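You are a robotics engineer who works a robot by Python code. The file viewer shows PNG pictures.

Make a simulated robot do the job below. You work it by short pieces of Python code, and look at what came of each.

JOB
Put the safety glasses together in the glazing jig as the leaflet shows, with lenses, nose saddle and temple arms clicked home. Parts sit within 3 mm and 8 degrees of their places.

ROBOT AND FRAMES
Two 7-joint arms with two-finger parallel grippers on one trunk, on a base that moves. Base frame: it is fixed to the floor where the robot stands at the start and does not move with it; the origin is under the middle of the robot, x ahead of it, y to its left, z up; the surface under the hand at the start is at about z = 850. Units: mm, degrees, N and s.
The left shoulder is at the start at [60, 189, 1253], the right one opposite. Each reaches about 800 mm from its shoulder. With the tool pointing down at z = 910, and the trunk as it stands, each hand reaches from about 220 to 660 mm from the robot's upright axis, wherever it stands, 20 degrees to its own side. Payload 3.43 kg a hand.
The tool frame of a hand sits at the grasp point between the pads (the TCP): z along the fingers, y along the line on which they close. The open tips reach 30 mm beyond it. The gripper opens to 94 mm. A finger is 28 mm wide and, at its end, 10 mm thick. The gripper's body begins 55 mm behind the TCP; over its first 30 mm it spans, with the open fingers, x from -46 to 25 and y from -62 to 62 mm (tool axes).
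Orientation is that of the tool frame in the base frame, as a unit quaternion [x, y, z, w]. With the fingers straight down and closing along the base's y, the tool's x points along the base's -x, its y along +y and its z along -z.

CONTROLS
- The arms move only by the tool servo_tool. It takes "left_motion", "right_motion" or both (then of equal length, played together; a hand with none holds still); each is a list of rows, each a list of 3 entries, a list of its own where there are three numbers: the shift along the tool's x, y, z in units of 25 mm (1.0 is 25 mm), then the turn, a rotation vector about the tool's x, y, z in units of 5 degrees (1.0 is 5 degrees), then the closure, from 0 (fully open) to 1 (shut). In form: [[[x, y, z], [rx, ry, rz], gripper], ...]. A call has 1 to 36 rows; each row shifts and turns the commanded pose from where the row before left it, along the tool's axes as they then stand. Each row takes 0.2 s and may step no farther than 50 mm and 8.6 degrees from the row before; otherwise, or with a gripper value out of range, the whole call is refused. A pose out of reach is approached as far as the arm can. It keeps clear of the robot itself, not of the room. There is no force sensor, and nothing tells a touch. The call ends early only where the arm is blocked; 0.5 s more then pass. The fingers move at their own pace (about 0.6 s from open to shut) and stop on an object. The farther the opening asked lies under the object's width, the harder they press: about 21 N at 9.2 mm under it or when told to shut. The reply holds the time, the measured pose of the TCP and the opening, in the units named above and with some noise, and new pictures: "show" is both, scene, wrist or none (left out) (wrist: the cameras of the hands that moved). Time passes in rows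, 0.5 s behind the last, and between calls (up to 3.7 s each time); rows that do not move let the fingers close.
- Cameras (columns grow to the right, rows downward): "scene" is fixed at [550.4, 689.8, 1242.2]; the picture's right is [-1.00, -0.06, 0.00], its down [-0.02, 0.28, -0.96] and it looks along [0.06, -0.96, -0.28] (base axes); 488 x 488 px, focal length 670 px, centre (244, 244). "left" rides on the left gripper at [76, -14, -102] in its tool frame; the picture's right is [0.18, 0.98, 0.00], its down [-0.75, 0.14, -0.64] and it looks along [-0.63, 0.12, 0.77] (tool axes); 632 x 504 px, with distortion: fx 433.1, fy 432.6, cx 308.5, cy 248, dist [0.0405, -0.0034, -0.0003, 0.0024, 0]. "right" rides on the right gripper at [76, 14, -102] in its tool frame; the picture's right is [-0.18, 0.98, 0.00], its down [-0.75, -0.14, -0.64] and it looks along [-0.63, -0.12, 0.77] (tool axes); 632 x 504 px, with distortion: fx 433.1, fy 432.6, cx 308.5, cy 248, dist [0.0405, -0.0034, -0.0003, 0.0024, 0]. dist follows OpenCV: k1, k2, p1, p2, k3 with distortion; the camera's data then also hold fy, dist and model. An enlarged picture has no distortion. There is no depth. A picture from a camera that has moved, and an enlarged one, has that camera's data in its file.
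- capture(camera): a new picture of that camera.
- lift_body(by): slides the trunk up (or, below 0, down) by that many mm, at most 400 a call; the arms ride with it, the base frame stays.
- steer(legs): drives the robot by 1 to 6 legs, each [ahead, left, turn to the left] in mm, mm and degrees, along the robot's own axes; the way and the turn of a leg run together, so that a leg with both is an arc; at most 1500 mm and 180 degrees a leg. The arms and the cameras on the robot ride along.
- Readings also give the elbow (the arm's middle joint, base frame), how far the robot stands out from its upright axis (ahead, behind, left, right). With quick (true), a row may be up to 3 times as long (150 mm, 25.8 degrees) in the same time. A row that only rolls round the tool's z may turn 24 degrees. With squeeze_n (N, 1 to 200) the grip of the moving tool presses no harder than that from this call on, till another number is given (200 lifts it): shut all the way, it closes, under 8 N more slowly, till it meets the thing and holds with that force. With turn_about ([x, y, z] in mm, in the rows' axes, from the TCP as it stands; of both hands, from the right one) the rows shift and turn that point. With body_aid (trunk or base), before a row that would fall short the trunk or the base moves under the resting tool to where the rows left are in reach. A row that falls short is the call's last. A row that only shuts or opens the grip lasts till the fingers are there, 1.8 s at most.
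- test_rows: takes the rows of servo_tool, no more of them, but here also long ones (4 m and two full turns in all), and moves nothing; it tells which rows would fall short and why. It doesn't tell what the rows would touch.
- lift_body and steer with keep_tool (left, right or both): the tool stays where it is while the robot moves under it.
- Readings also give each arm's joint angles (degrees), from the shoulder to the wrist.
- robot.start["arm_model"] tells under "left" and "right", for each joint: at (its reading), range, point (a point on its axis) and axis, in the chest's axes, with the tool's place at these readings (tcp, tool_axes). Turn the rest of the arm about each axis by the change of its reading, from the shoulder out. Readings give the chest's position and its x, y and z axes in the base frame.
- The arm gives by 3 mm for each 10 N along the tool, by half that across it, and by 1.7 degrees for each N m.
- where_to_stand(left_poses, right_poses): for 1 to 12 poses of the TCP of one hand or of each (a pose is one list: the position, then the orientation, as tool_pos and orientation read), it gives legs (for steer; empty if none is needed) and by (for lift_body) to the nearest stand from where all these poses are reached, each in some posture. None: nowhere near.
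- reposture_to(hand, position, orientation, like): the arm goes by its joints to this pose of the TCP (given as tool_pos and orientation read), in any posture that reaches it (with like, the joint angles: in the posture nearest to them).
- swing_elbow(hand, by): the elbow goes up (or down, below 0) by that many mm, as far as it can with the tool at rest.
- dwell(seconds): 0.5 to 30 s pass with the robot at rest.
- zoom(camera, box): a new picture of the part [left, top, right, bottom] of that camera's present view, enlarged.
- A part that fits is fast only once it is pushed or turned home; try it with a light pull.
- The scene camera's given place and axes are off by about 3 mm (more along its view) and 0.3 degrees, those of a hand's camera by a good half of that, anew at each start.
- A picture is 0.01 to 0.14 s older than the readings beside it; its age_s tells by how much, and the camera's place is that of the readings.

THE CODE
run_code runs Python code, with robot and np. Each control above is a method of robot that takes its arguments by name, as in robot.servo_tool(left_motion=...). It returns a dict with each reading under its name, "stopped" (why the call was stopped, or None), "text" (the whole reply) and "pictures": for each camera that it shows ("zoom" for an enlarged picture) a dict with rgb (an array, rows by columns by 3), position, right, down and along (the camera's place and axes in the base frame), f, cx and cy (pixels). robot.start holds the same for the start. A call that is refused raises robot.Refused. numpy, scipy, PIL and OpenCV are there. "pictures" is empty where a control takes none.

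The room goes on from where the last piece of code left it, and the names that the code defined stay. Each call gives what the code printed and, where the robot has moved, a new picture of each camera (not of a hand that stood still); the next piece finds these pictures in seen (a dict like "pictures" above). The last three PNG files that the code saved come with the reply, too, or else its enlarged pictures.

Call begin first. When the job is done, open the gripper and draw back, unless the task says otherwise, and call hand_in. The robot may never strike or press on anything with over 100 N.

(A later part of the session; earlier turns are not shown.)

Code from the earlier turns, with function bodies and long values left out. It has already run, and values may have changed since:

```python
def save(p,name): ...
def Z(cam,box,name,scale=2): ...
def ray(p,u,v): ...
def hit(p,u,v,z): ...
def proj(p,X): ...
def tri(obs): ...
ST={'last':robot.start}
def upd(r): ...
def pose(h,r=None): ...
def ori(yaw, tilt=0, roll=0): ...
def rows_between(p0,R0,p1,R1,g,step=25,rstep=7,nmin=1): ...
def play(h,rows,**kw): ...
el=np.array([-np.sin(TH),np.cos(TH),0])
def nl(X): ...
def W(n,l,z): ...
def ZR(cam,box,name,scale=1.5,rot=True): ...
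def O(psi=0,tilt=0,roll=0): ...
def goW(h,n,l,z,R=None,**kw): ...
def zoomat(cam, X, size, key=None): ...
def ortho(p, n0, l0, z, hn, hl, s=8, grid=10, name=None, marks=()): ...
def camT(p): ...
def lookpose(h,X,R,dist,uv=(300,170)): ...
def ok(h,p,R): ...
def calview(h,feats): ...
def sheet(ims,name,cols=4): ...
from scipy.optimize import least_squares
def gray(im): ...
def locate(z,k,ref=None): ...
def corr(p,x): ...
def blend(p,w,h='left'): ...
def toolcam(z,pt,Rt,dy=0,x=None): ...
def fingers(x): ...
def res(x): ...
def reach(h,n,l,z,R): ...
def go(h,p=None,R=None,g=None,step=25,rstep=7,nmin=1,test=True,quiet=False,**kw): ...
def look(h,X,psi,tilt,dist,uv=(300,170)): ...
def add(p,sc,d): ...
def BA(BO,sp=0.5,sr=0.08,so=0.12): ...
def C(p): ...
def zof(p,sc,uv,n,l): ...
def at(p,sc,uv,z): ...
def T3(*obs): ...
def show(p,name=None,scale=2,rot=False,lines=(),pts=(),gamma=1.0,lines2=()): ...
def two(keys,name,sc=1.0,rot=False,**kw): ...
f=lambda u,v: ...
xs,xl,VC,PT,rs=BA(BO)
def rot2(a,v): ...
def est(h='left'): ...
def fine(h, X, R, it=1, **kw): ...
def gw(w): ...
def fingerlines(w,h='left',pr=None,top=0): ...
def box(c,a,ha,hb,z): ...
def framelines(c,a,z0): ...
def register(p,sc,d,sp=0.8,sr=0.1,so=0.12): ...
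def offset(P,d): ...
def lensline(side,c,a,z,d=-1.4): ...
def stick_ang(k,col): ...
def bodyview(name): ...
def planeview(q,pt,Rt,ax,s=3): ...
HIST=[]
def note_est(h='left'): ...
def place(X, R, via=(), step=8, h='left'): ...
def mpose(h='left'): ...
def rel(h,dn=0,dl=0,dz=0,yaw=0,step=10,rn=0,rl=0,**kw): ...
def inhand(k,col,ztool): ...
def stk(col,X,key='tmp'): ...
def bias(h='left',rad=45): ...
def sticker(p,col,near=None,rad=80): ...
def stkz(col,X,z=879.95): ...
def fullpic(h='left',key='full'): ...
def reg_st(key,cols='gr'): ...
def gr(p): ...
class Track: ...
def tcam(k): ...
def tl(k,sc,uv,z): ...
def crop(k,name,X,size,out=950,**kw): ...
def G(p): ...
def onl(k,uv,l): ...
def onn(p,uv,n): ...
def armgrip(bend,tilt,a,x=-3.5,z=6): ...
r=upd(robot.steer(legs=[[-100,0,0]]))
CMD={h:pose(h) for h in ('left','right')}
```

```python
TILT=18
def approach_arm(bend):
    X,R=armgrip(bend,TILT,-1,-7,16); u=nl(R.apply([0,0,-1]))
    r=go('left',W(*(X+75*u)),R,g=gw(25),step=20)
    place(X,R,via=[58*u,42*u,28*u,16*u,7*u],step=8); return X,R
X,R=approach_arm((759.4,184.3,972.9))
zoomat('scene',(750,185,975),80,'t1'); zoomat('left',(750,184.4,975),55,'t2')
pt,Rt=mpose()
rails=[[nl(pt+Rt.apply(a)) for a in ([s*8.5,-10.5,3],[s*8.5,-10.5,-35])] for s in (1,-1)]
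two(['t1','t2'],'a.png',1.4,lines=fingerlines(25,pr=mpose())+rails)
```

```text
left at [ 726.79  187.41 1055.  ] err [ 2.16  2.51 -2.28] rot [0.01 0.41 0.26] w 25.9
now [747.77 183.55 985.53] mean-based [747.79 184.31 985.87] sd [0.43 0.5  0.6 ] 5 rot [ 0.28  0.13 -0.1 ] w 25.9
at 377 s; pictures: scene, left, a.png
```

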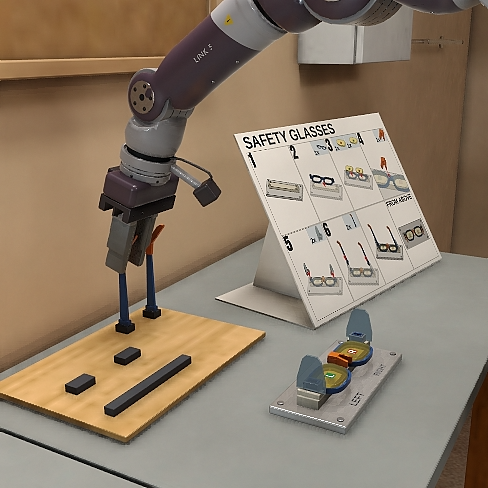

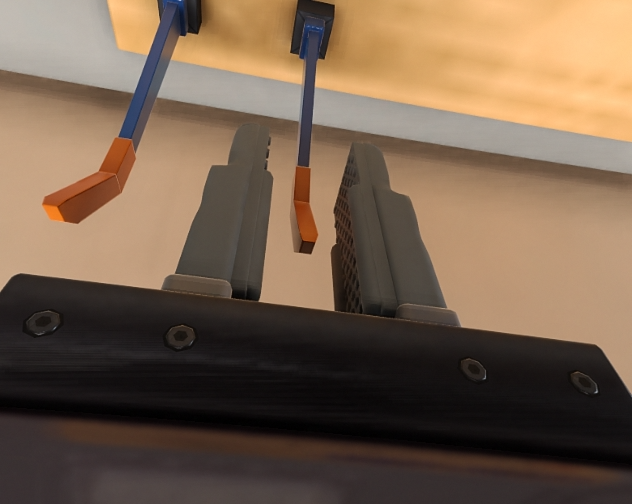

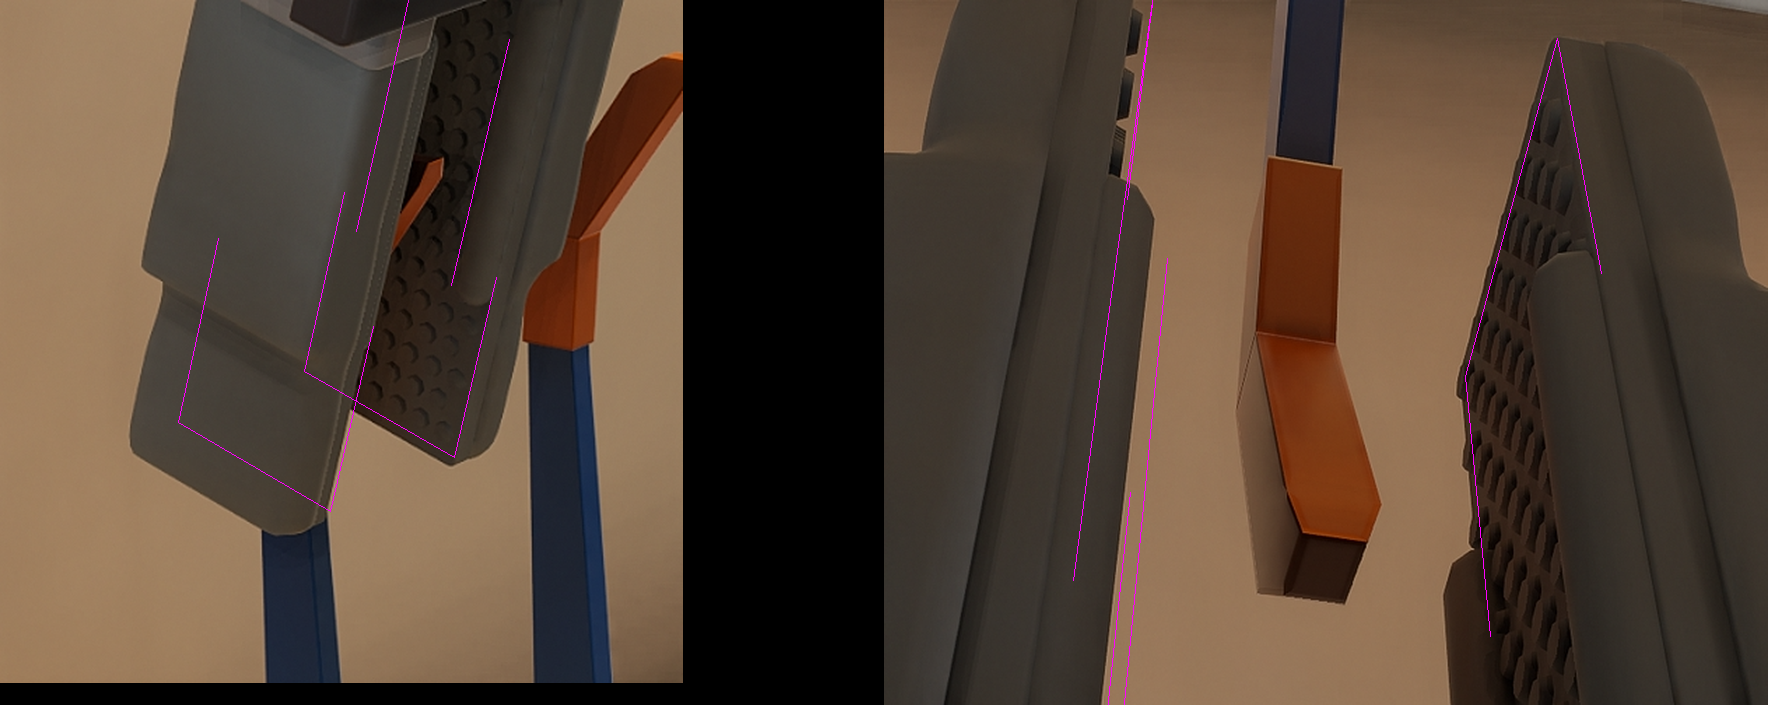

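```python
def fit_arm(key,sc,pk_,pre='a1'):
    o=tcam(key); pt,Rt=mpose()
    P={k:Rt.inv().apply(W(*PT[pre+k])-pt) for k in pk_}
    s=least_squares(lambda d:np.concatenate([proj(o,P[k]+d)[0]-np.array(uv)/sc for k,uv in pk_.items()]),np.zeros(3))
    print('shift in tool',s.x,'res px',s.fun.round(1)); 
    for k in P: print(k,P[k]+s.x)
    return np.mean([P[k]+s.x for k in ('km','kp')],0),np.mean([P[k]+s.x for k in ('tm','tp')],0),np.mean([P[k]+s.x for k in ('sm','sp')],0)
K,Tp,Sl=fit_arm('t2',1.4,dict(sm=(1268-884,157),sp=(1342-884,169),km=(1257-884,332),kp=(1336-884,343),tm=(1284-884,594),tp=(1345-884,603)))
```

```text
shift in tool [  7.93  -2.31 -14.53] res px [-5.6 -3.5 -1.5 -5.2 -8.8 11.6 -3.4 11.  -1.3 -6.1 15.2 -4.7]
sm [ 8.1  -4.7  16.92]
sp [ 8.41  0.26 16.76]
km [ 4.83 -4.69  0.08]
kp [ 5.18  0.26 -0.13]
tm [ 16.05  -3.96 -33.76]
tp [ 15.98  -0.34 -33.61]
at 377 s; pictures: none, as the robot has not moved
```

```python
K,Tp,Sl=fit_arm('t2',1.4,dict(sm=(1268-884,157),sp=(1342-884,169),km=(1257-884,332),kp=(1336-884,343),tm=(1302-884,533),tp=(1367-884,541)))
```

```text
shift in tool [ 0.18 -0.51 -1.07] res px [ 2.9  1.   1.1 -1.4  1.5  1.   0.1 -0.4 -4.6 -0.7  0.5  0.5]
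sm [ 0.35 -2.9  30.37]
sp [ 0.66  2.06 30.22]
km [-2.92 -2.89 13.54]
kp [-2.57  2.07 13.32]
tm [  8.3   -2.16 -20.3 ]
tp [  8.23   1.46 -20.15]
at 377 s; pictures: none, as the robot has not moved
```

```python
def grab_arm(dx,dy):
    d=nl(CMD['left'][1].apply([dx,dy,0])); rel('left',*d,nmin=2)
    r=go('left',g=gw(13),nmin=4)
    r=go('left',g=1,nmin=6,squeeze_n=200)
    note_est(); assert 2<ST['last']['left_width']<6
grab_arm(0.4,-0.4); ZG=mpose()[0][2]
zoomat('scene',(760,185,875),50,'t0')
rel('left',dz=6,step=1.5); zoomat('scene',(760,185,880),50,'t1')
rel('left',dz=14,step=3); zoomat('scene',(760,185,885),50,'t2')
two(['t0','t1','t2'],'a.png',1.3)
```

```text
rel -> [747.65 183.56 985.64] cmd [746.6  182.67 986.83] d [ 1.05  0.9  -1.18] w 25.9
left at [748.09 182.67 984.4 ] err [ 1.49  0.   -2.43] rot [0.28 0.2  0.15] w 12.9
left at [747.96 182.72 984.4 ] err [ 1.36  0.05 -2.43] rot [0.17 0.17 0.13] w 4.9
rel -> [748.69 183.52 990.47] cmd [746.6  182.67 992.83] d [ 2.09  0.85 -2.35] w 4.9
rel -> [ 748.55  184.01 1006.64] cmd [ 746.6   182.67 1006.83] d [ 1.95  1.34 -0.18] w 4.9
at 383 s; pictures: scene, left, a.png
```

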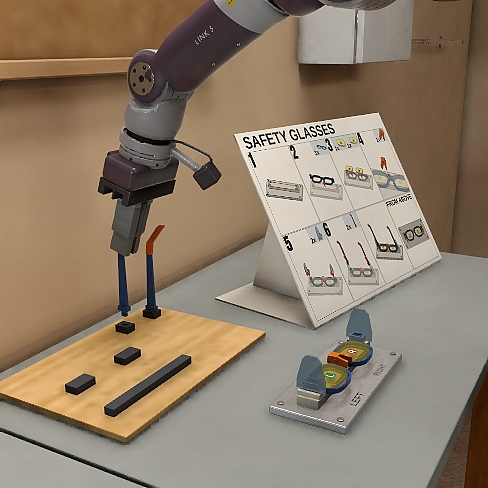

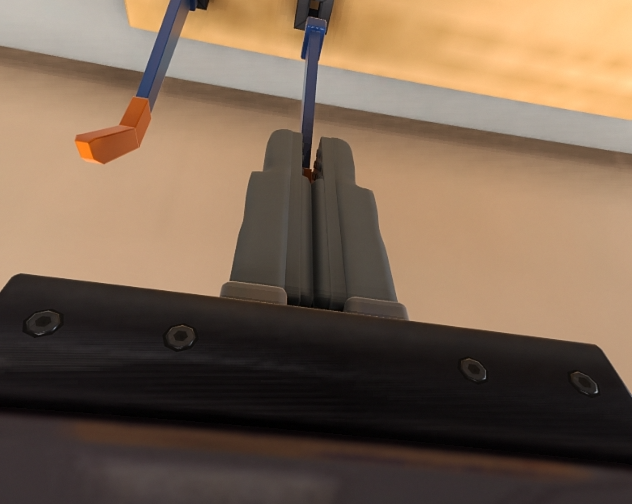

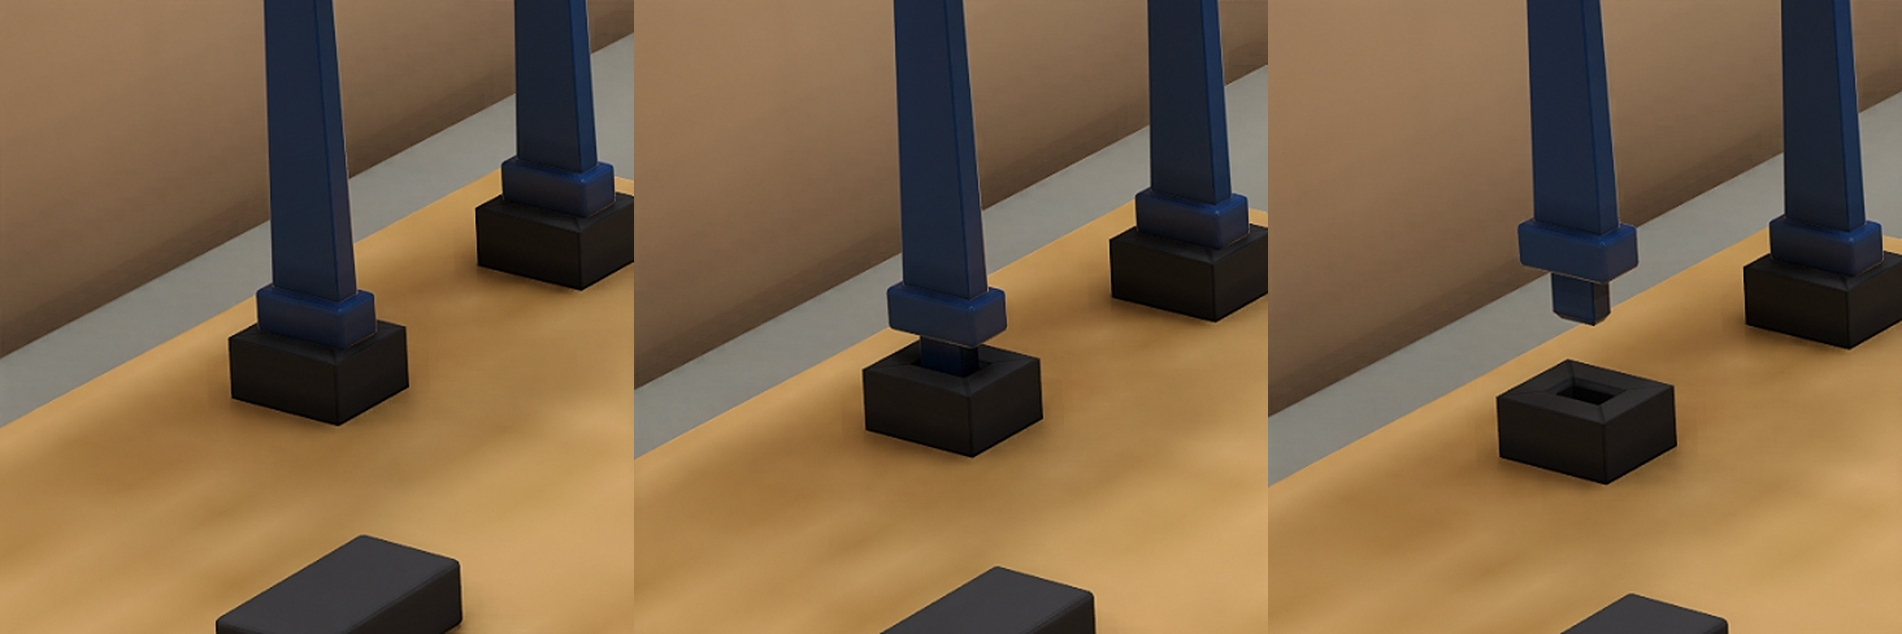

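```python
rel('left',dn=-20,dz=45,step=12)
FJ=(PT['gj']+PT['rj'])/2; d=PT['gj']-PT['rj']; FJA2=-np.degrees(np.arctan2(d[0],d[1])); FJ=FJ+rot2(FJA2,(5.9,0,0)); print(FJ,FJA2)
SK={'L':FJ+rot2(FJA2,(0,70.5,0)),'R':FJ+rot2(FJA2,(0,-70.5,0))}; print(SK)
R=O(-0.6,TILT)
r=goW('left',560,170,1062,R,step=15)
t=SK['R']+rot2(-0.6,(-13.2,0,0))
r=goW('left',t[0],t[1]+6,1060,R,step=15)
place((t[0],t[1]+2.5,1017),R,via=[(0,3,32),(0,2,22),(0,1,12),(0,0,5)],step=6)
zoomat('scene',(456,100,898),60,'t1'); zoomat('left',(456,100,900),50,'t2')
crop('t1','c1',(456,100,897),40)
sheet([show(G('c1'),None,1,gamma=0.7),show(G('t2'),None,1.6,gamma=0.7)],'a.png',1)
```

```text
rel -> [ 727.39  183.24 1050.66] cmd [ 726.6   182.67 1051.83] d [ 0.79  0.57 -1.16] w 4.9
[456.76 169.57 880.  ] -0.4747379710624614
{'L': array([457.35, 240.07, 880.  ]), 'R': array([456.18,  99.07, 880.  ])}
left at [ 562.25  171.15 1061.  ] err [ 2.25  1.15 -1.  ] rot [ 0.03  0.3  -0.13] w 4.9
left at [ 444.28  106.1  1059.7 ] err [ 1.31  0.89 -0.3 ] rot [ 0.03  0.3  -0.13] w 4.9
now [ 443.68  102.14 1017.56] mean-based [ 443.09  101.78 1017.09] sd [0.53 0.53 0.53] 6 rot [-0.29  0.19  0.13] w 4.9
at 394 s; pictures: scene, left, a.png
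```

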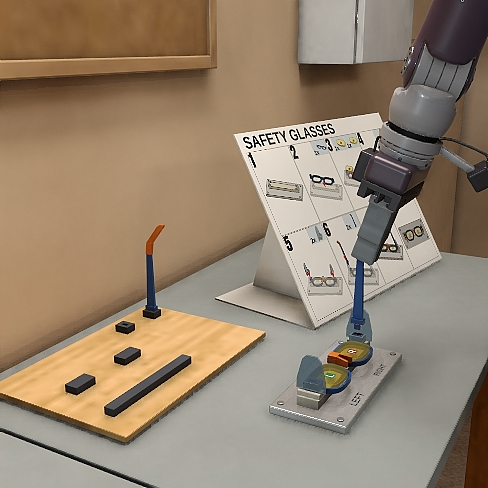

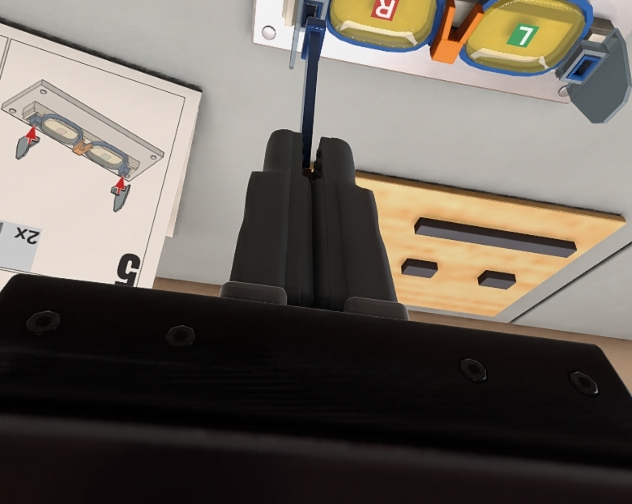

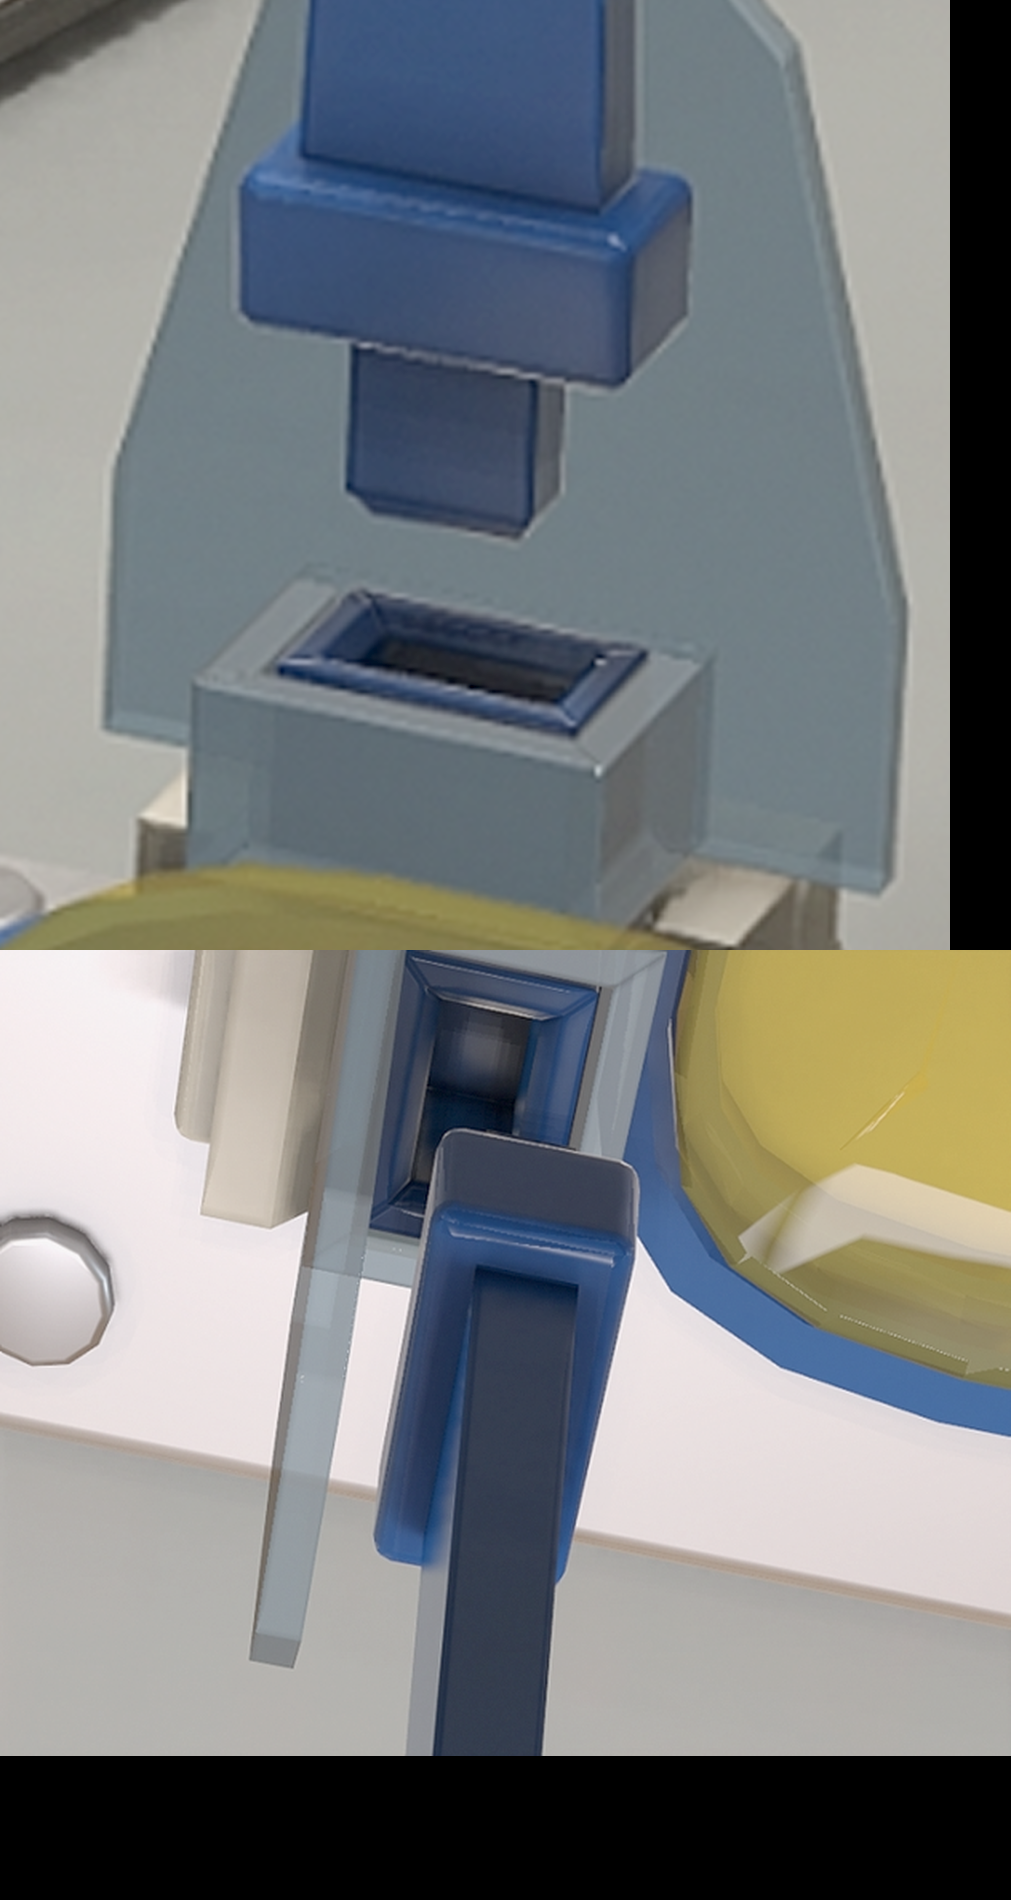

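```python
reg_st('t2','g')
S=[T3(('c1',1,a_),('t2',1.6,b_)) for a_,b_ in [((575,725),(599,38)),((646,650),(408,5)),((358,590),(369,280))]]
for s in S: print(s)
sock=(S[0][0]+S[2][0])/2; print('socket',sock)
A=T3(('c1',1,(600,212)),('t2',1.6,(579,334))); B=T3(('c1',1,(635,178)),('t2',1.6,(477,316))); print(A,B)
lc=(A[0][1]+B[0][1])/2
print('shaft far',onl('c1',(300,156),A[0][1]-0.1))
t1_=onl('c1',(347,492),lc+2); t2_=onl('c1',(530,522),lc+2); print('tenon',t1_,t2_,onl('c1',(520,540),lc+1.3),'shoulder',onl('c1',(243,320),lc+4),onl('c1',(625,388),lc+4))
print('move',sock[0]-(t1_[0]+t2_[0])/2,sock[1]-lc)
zoomat('scene',(456,101,950),130,'t3'); 
ln=[[(n_,lc+2,z_) for z_ in (900,1000)] for n_ in ((t1_[0]+t2_[0])/2,)]
show(G('t3'),'a.png',2,lines=ln);
```

```text
reg [ 0.19  0.11 -0.04 -0.01  0.01  0.01] res [0. 0.]
(array([449.85, 103.62, 888.48]), [0.16, 0.16])
(array([449.92,  94.98, 888.52]), [0.01, 0.01])
(array([462.51,  95.18, 888.71]), [0.16, 0.16])
socket [456.18  99.4  888.59]
(array([449.98, 103.74, 911.21]), [0.12, 0.12]) (array([450.05,  99.39, 911.13]), [0.06, 0.06])
shaft far [462.95 103.64 911.09]
tenon [460.24 103.56 896.71] [452.38 103.56 897.04] [453.   102.86 895.84] shoulder [464.38 105.56 904.25] [448.04 105.56 904.64]
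move -0.12909662266901023 -2.16079963044443
at 394 s; pictures: a.png
```

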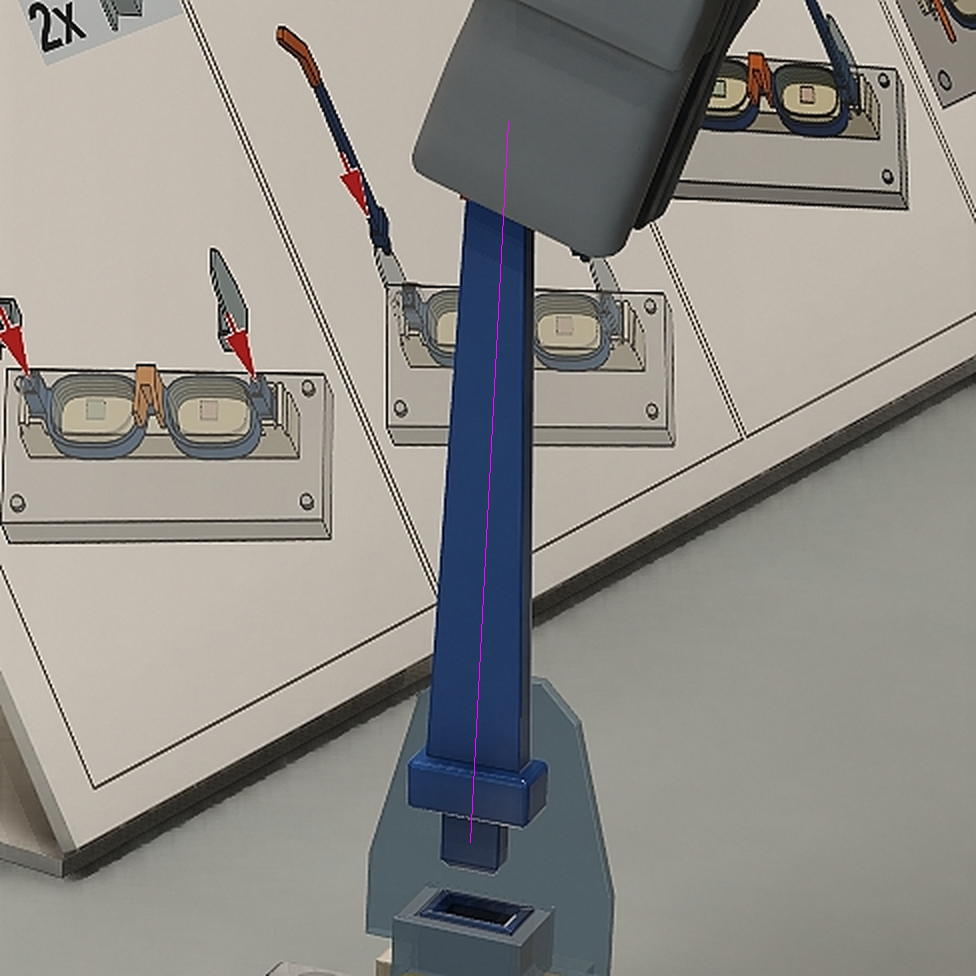

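```python
rel('left',dn=-1.6,dl=-2.15,dz=-0.2,rl=-0.7,step=1); rel('left',dz=-5.3,step=1.5)
zoomat('scene',(456,100,898),60,'t1'); zoomat('left',(456,100,895),50,'t2'); reg_st('t2','g')
crop('t1','c1',(456,100,895),36)
sheet([show(G('c1'),None,1,gamma=0.7),show(G('t2'),None,1.55,gamma=0.7)],'a.png',2)
```

```text
rel -> [ 440.34   99.6  1016.42] cmd [ 439.92   98.95 1017.54] d [ 0.42  0.66 -1.11] w 4.9
rel -> [ 441.31  100.64 1011.2 ] cmd [ 439.92   98.95 1012.24] d [ 1.39  1.69 -1.04] w 4.9
reg [-0.29  0.21  0.25 -0.02 -0.02 -0.  ] res [-0.01  0.  ]
at 396 s; pictures: scene, left, a.png
```

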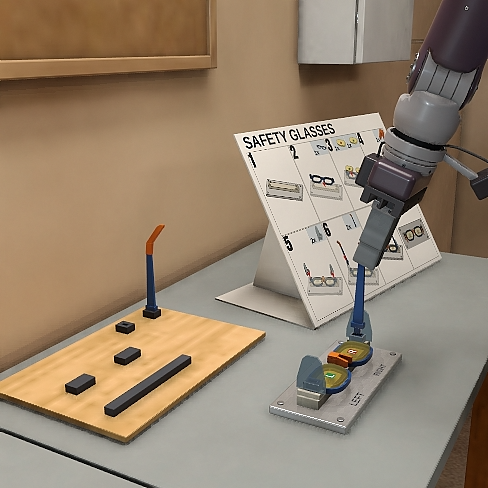

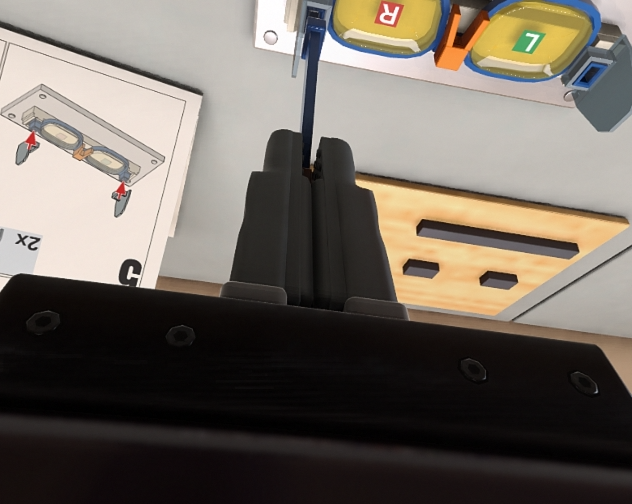

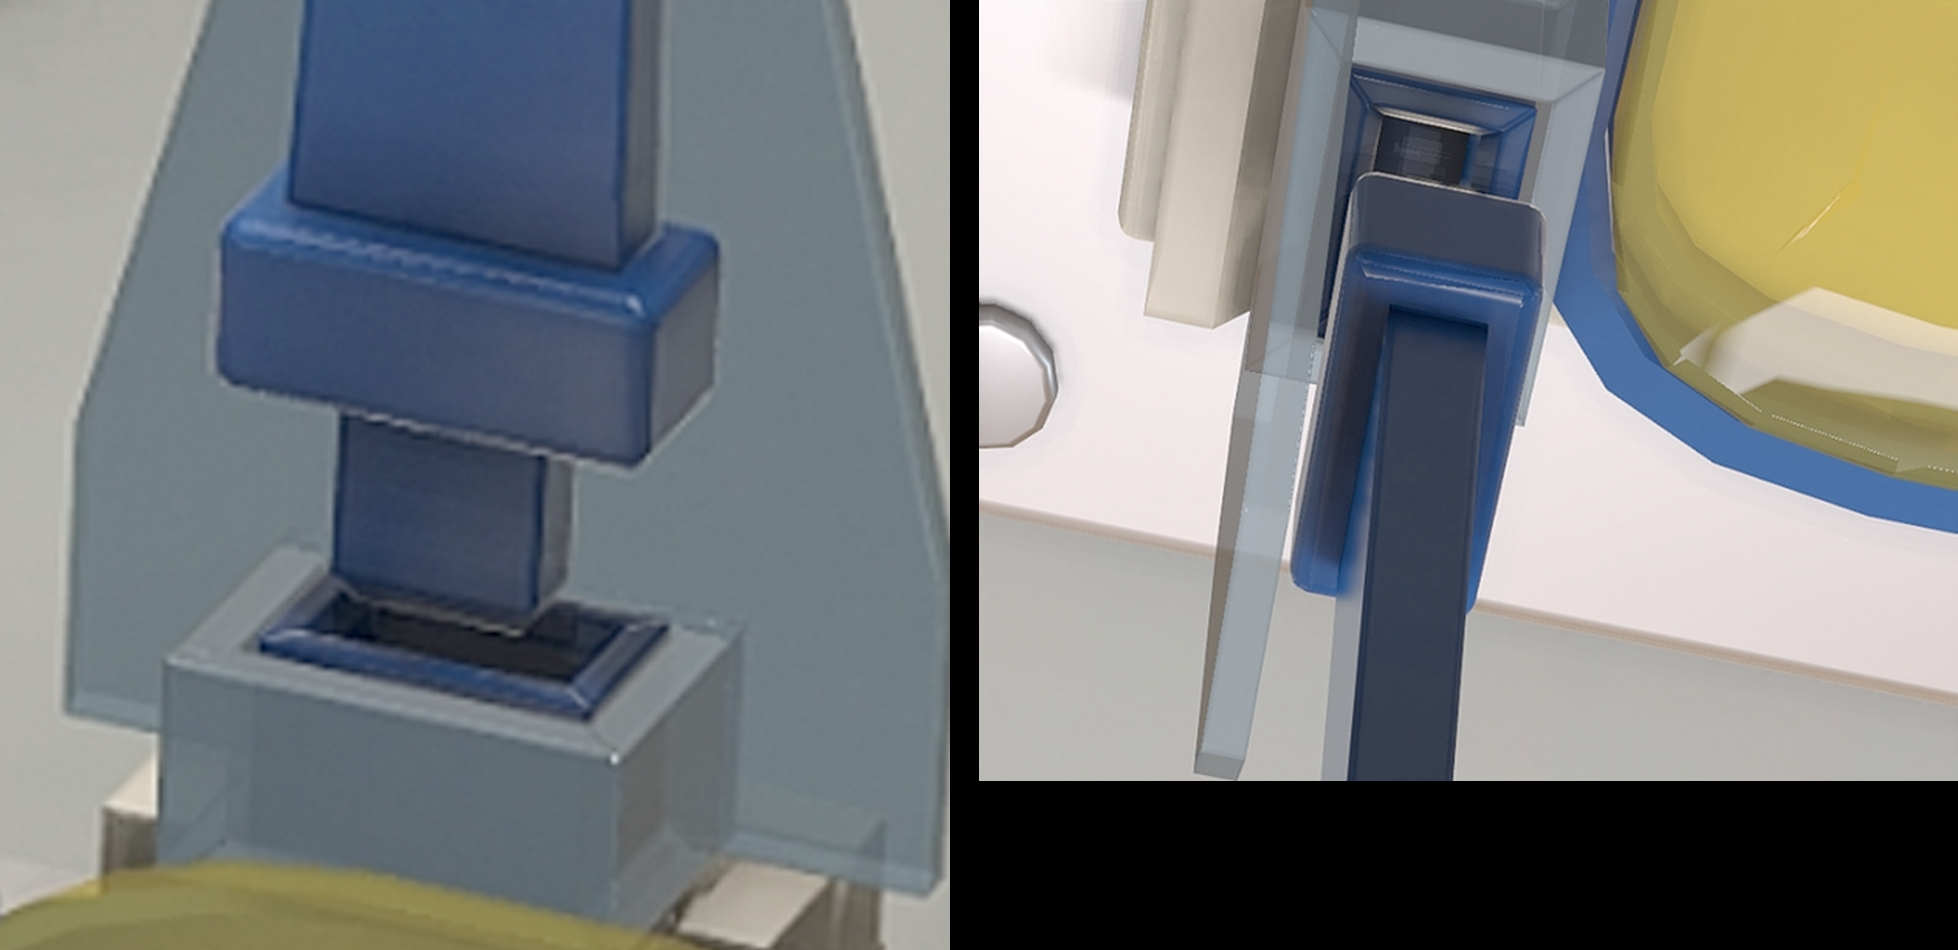

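```python
A=T3(('c1',1,(620,270)),('t2',1.55,(1487-979,323))); B=T3(('c1',1,(657,233)),('t2',1.55,(1389-979,305))); print(A,B)
S1=T3(('c1',1,(592,708)),('t2',1.55,(1536-979,101))); S2=T3(('c1',1,(670,626)),('t2',1.55,(1352-979,69))); print(S1,S2)
lc=(A[0][1]+B[0][1])/2; ls=(S1[0][1]+S2[0][1])/2
t1_=onl('c1',(333,574),lc+2); t2_=onl('c1',(537,610),lc+2); sf=onl('c1',(260,640),S1[0][1]-0.1)
mv=((S1[0][0]+sf[0])/2-(t1_[0]+t2_[0])/2,ls-lc); print(t1_,t2_,sf,'move',mv)
print('shoulder bottom',onl('c1',(640,467),lc+3.7))
trk=Track((456,100,898),60,(448.5,103.3,905),26)
rel('left',dn=float(np.clip(mv[0],-1,1)),dl=float(np.clip(mv[1],-1,1)),dz=-1.5,nmin=2); tot=1.5; print(trk('t1'))
for i in range(6):
    rel('left',dz=-1.2,nmin=2); tot+=1.2; d,sc=trk('t1'); print(d,sc,round(tot,1))
    if tot+d[2]>2.2: break
zoomat('left',(456,100,895),50,'t2'); two(['t1','t2'],'a.png',1.3,gamma=0.8)
```

```text
(array([450.08, 101.91, 905.  ]), [0.21, 0.21]) (array([450.17,  97.6 , 904.87]), [0.18, 0.18])
(array([449.73, 103.35, 888.14]), [0.25, 0.25]) (array([449.75,  94.9 , 888.2 ]), [0.12, 0.12])
[460.68 101.76 890.7 ] [452.77 101.76 890.95] [462.86 103.25 888.15] move (np.float64(-0.42778809806958407), np.float64(-0.6310183964134382))
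shoulder bottom [448.6  103.46 898.22]
rel -> [ 440.66  100.16 1009.03] cmd [ 439.49   98.32 1010.74] d [ 1.17  1.85 -1.71] w 4.9
(array([-0.6 ,  0.  , -0.79]), 0.98)
rel -> [ 441.58   98.15 1009.56] cmd [ 439.49   98.32 1009.54] d [ 2.09 -0.17  0.03] w 4.9
[-0.31  0.   -1.32] 0.98 2.7
rel -> [ 440.97   99.36 1007.81] cmd [ 439.49   98.32 1008.34] d [ 1.48  1.05 -0.53] w 4.9
[-0.5   0.   -2.85] 0.98 3.9
rel -> [ 441.12   98.64 1008.02] cmd [ 439.49   98.32 1007.14] d [1.63 0.32 0.89] w 4.9
[-0.23  0.   -3.63] 0.98 5.1
rel -> [ 440.12   99.47 1004.98] cmd [ 439.49   98.32 1005.94] d [ 0.63  1.15 -0.95] w 4.9
[-0.86  0.   -4.93] 0.98 6.3
rel -> [ 440.69   99.43 1003.65] cmd [ 439.49   98.32 1004.74] d [ 1.2   1.11 -1.09] w 4.9
[-0.8   0.   -6.44] 0.97 7.5
rel -> [ 441.57   99.43 1003.16] cmd [ 439.49   98.32 1003.54] d [ 2.08  1.12 -0.37] w 4.9
[-0.28  0.   -7.52] 0.97 8.7
at 401 s; pictures: scene, left, a.png
```

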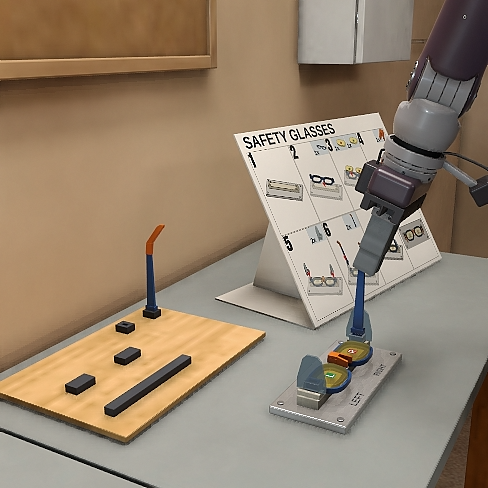

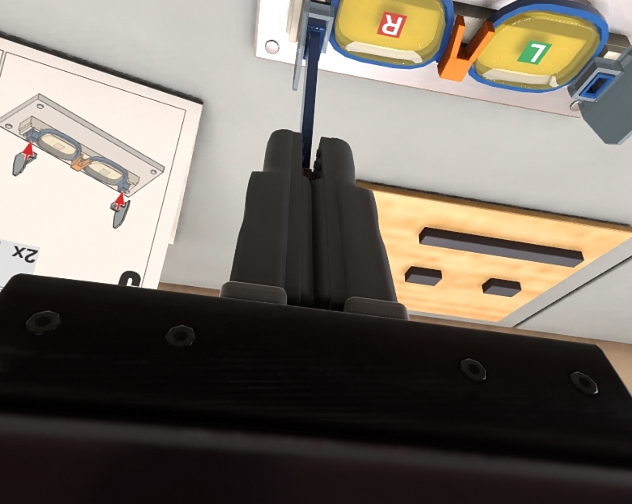

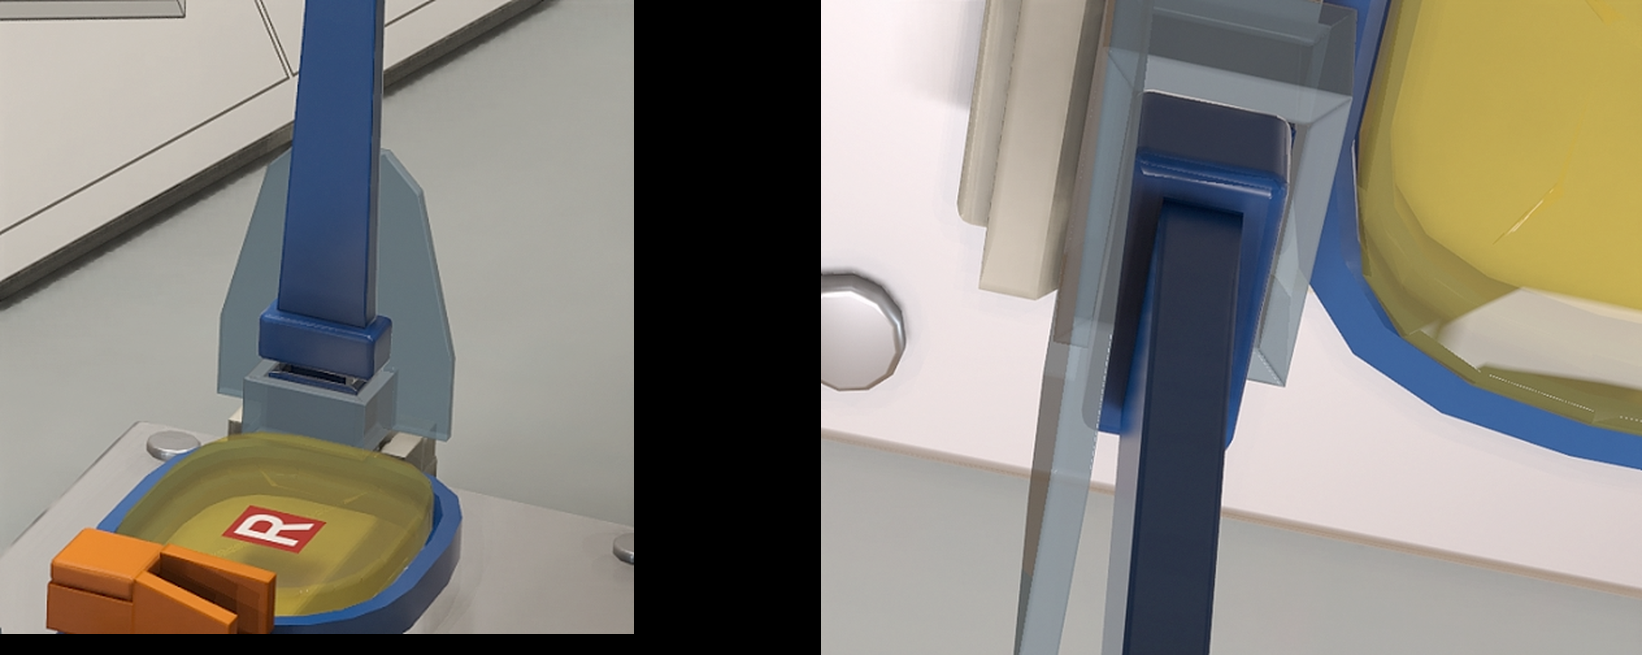

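```python
for i in range(8):
    rel('left',dz=-1.2,nmin=2); tot+=1.2; d,sc=trk('t1'); print(d,sc,round(tot,1))
    if tot+d[2]>6.8 or abs(d[0]+0.4)>1.5: break
zoomat('scene',(456,101,945),140,'t3'); 
sheet([show(G('t1'),None,1.6,gamma=0.8),show(G('t3'),None,1.6,lines=[[(456.2,101.2,890),(456.2,101.2,990)]])],'a.png',2)
```

```text
rel -> [ 441.17   99.22 1001.43] cmd [ 439.49   98.32 1002.34] d [ 1.68  0.9  -0.9 ] w 4.9
[-0.65  0.   -8.65] 0.98 9.9
rel -> [ 441.01   99.47 1001.34] cmd [ 439.49   98.32 1001.14] d [1.52 1.16 0.21] w 4.9
[-0.59  0.   -8.67] 0.97 11.1
rel -> [ 440.96   99.12 1001.25] cmd [439.49  98.32 999.94] d [1.47 0.8  1.31] w 4.9
[-0.62  0.   -8.71] 0.97 12.3
rel -> [ 441.08   98.9  1001.5 ] cmd [439.49  98.32 998.74] d [1.59 0.58 2.76] w 4.9
[-0.63  0.   -8.71] 0.97 13.5
rel -> [ 441.58   98.81 1001.41] cmd [439.49  98.32 997.54] d [2.09 0.49 3.87] w 4.6
[-0.63  0.   -8.73] 0.97 14.7
rel -> [ 441.06   97.86 1001.71] cmd [439.49  98.32 996.34] d [ 1.57 -0.46  5.38] w 4.5
[-0.63  0.   -8.73] 0.97 15.9
at 404 s; pictures: scene, a.png
```

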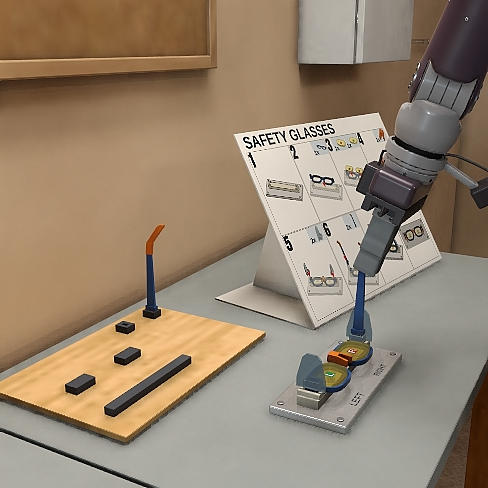

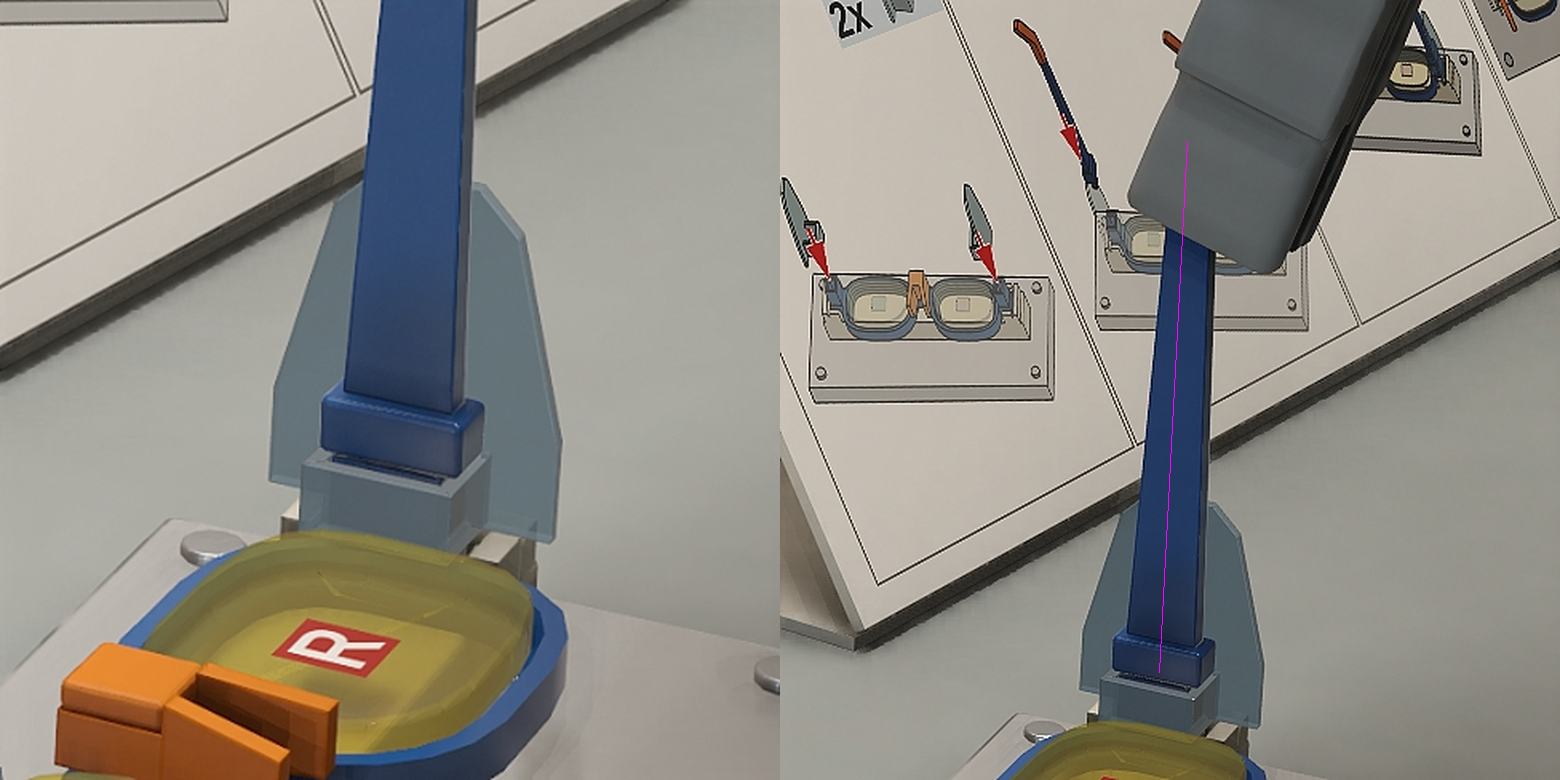

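```python
print(stk('g',(451.2,205.1,881)),stk('r',(450.6,134.1,881)))
zoomat('scene',(458,240,890),60,'t2'); crop('t1','c1',(456,100,890),30,780)
sheet([show(G('t2'),None,1.6,gamma=0.8),show(G('c1'),None,1,gamma=0.7)],'a.png',2)
print(ST['last']['left_orientation'], nl((est()[1]*CMD['left'][1].inv()).as_rotvec(degrees=True)))
```

```text
[451.48 205.1  881.16] [450.77 134.1  880.56]
[0.218, 0.961, -0.037, 0.164] [-0.08 -0.41  0.24]
at 404 s; pictures: a.png
```

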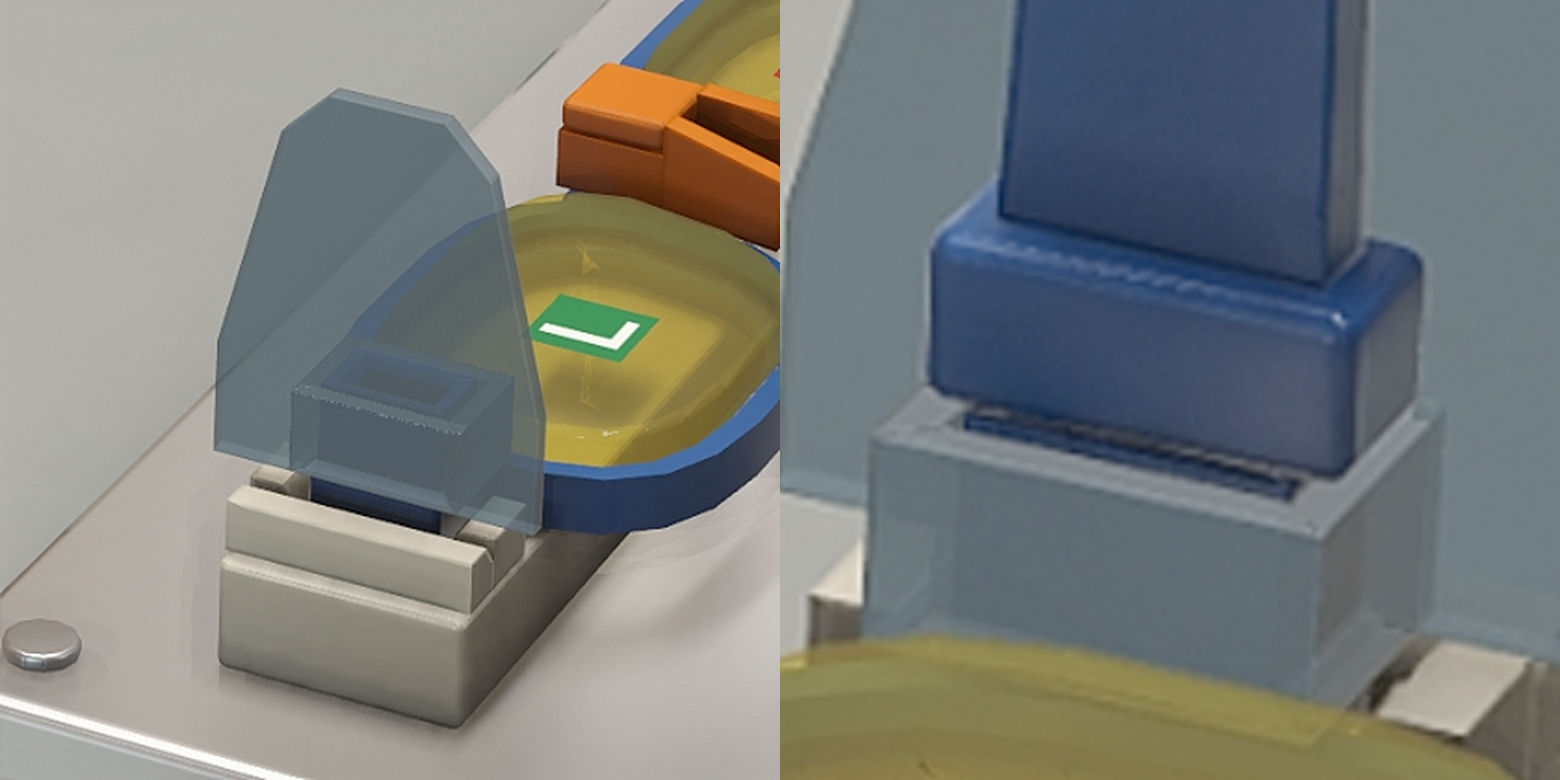

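```python
rel('left',dz=6.2,step=1.3); print(trk('t1'),stk('r',(450.6,134.1,881)),stk('g',(451.2,205.1,881)))
rel('left',dz=2.6,step=0.9); print(trk('t2'),stk('r',(450.6,134.1,882)),stk('g',(451.2,205.1,882)))
crop('t1','c1',(456,100,888),44,780); crop('t2','c2',(456,100,888),44,780); two(['c1','c2'],'a.png',1,gamma=0.7)
```

```text
rel -> [ 440.81   98.35 1001.64] cmd [ 439.49   98.32 1002.54] d [ 1.32  0.03 -0.9 ] w 4.5
(array([-0.79,  0.  , -8.68]), 0.97) [450.45 134.1  880.34] [451.22 205.1  880.36]
rel -> [ 441.5    98.72 1003.71] cmd [ 439.49   98.32 1005.14] d [ 2.01  0.4  -1.42] w 4.5
(array([-0.96,  0.  , -7.58]), 0.98) [450.24 134.1  881.48] [450.95 205.1  881.41]
at 406 s; pictures: scene, a.png
```

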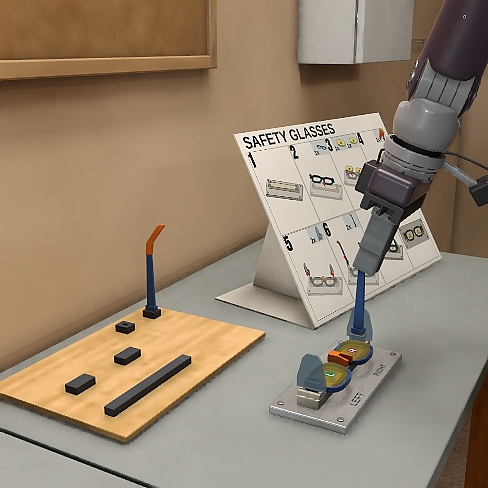

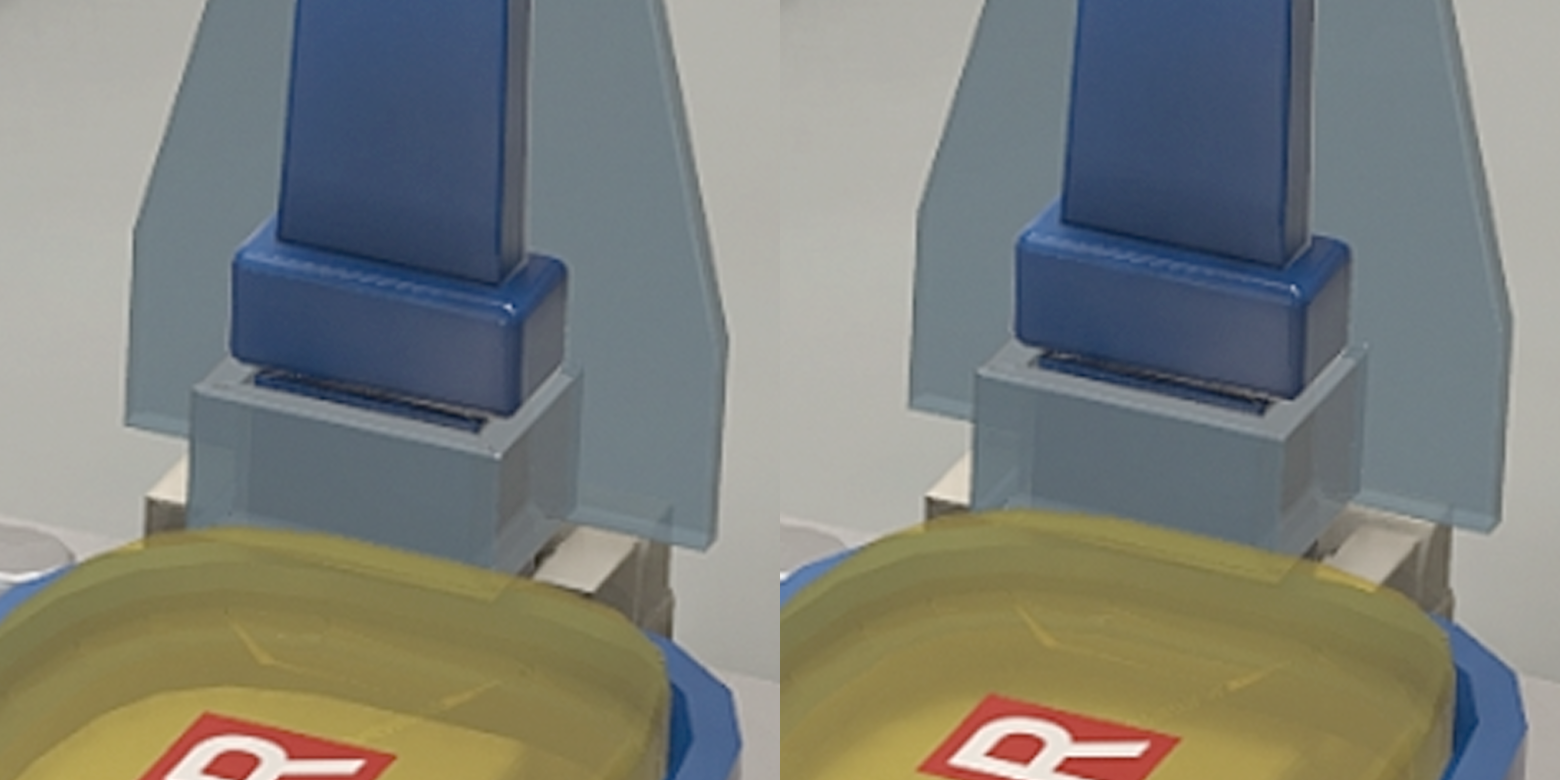

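```python
rel('left',dz=-2.2,step=0.8); print(trk('t1'))
r=go('left',g=gw(28),nmin=5); assert ST['last']['left_width']>24
u=nl(CMD['left'][1].apply([0,0,-1])); rel('left',*(72*u),step=8); print(stk('r',(450.6,134.1,881)),stk('g',(451.2,205.1,881)))
rel('left',dz=15)
r=goW('left',560,170,1085,O(-1,TILT),step=15)
bend=(758.1,(PT['a2km'][1]+PT['a2kp'][1])/2,972.9); 
X,R=approach_arm(bend)
zoomat('left',(749,bend[1],975),55,'t2'); show(G('t2'),'a.png',1.6);
```

```text
rel -> [ 440.36   99.55 1002.12] cmd [ 439.49   98.32 1002.94] d [ 0.87  1.24 -0.81] w 4.5
(array([-0.86,  0.  , -8.92]), 0.98)
left at [ 441.67  100.58 1001.5 ] err [ 2.18  2.27 -1.44] rot [0.07 0.32 0.16] w 27.9
rel -> [ 418.09   98.77 1070.2 ] cmd [ 416.24   98.63 1071.08] d [ 1.85  0.15 -0.88] w 27.9
[450.3  134.1  880.09] [451.03 205.1  879.97]
rel -> [ 417.67   99.05 1083.64] cmd [ 416.24   98.63 1086.08] d [ 1.43  0.42 -2.44] w 27.9
left at [ 562.42  171.01 1084.6 ] err [ 2.42  1.01 -0.4 ] rot [-0.01  0.06  0.15] w 27.9
left at [ 726.57  127.07 1055.3 ] err [ 3.25  2.19 -1.98] rot [-0.04  0.17  0.14] w 24.7
now [746.75 124.16 986.74] mean-based [746.55 124.41 986.11] sd [0.32 0.51 0.51] 5 rot [0.39 0.06 0.16] w 24.7
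at 423 s; pictures: scene, left, a.png
```

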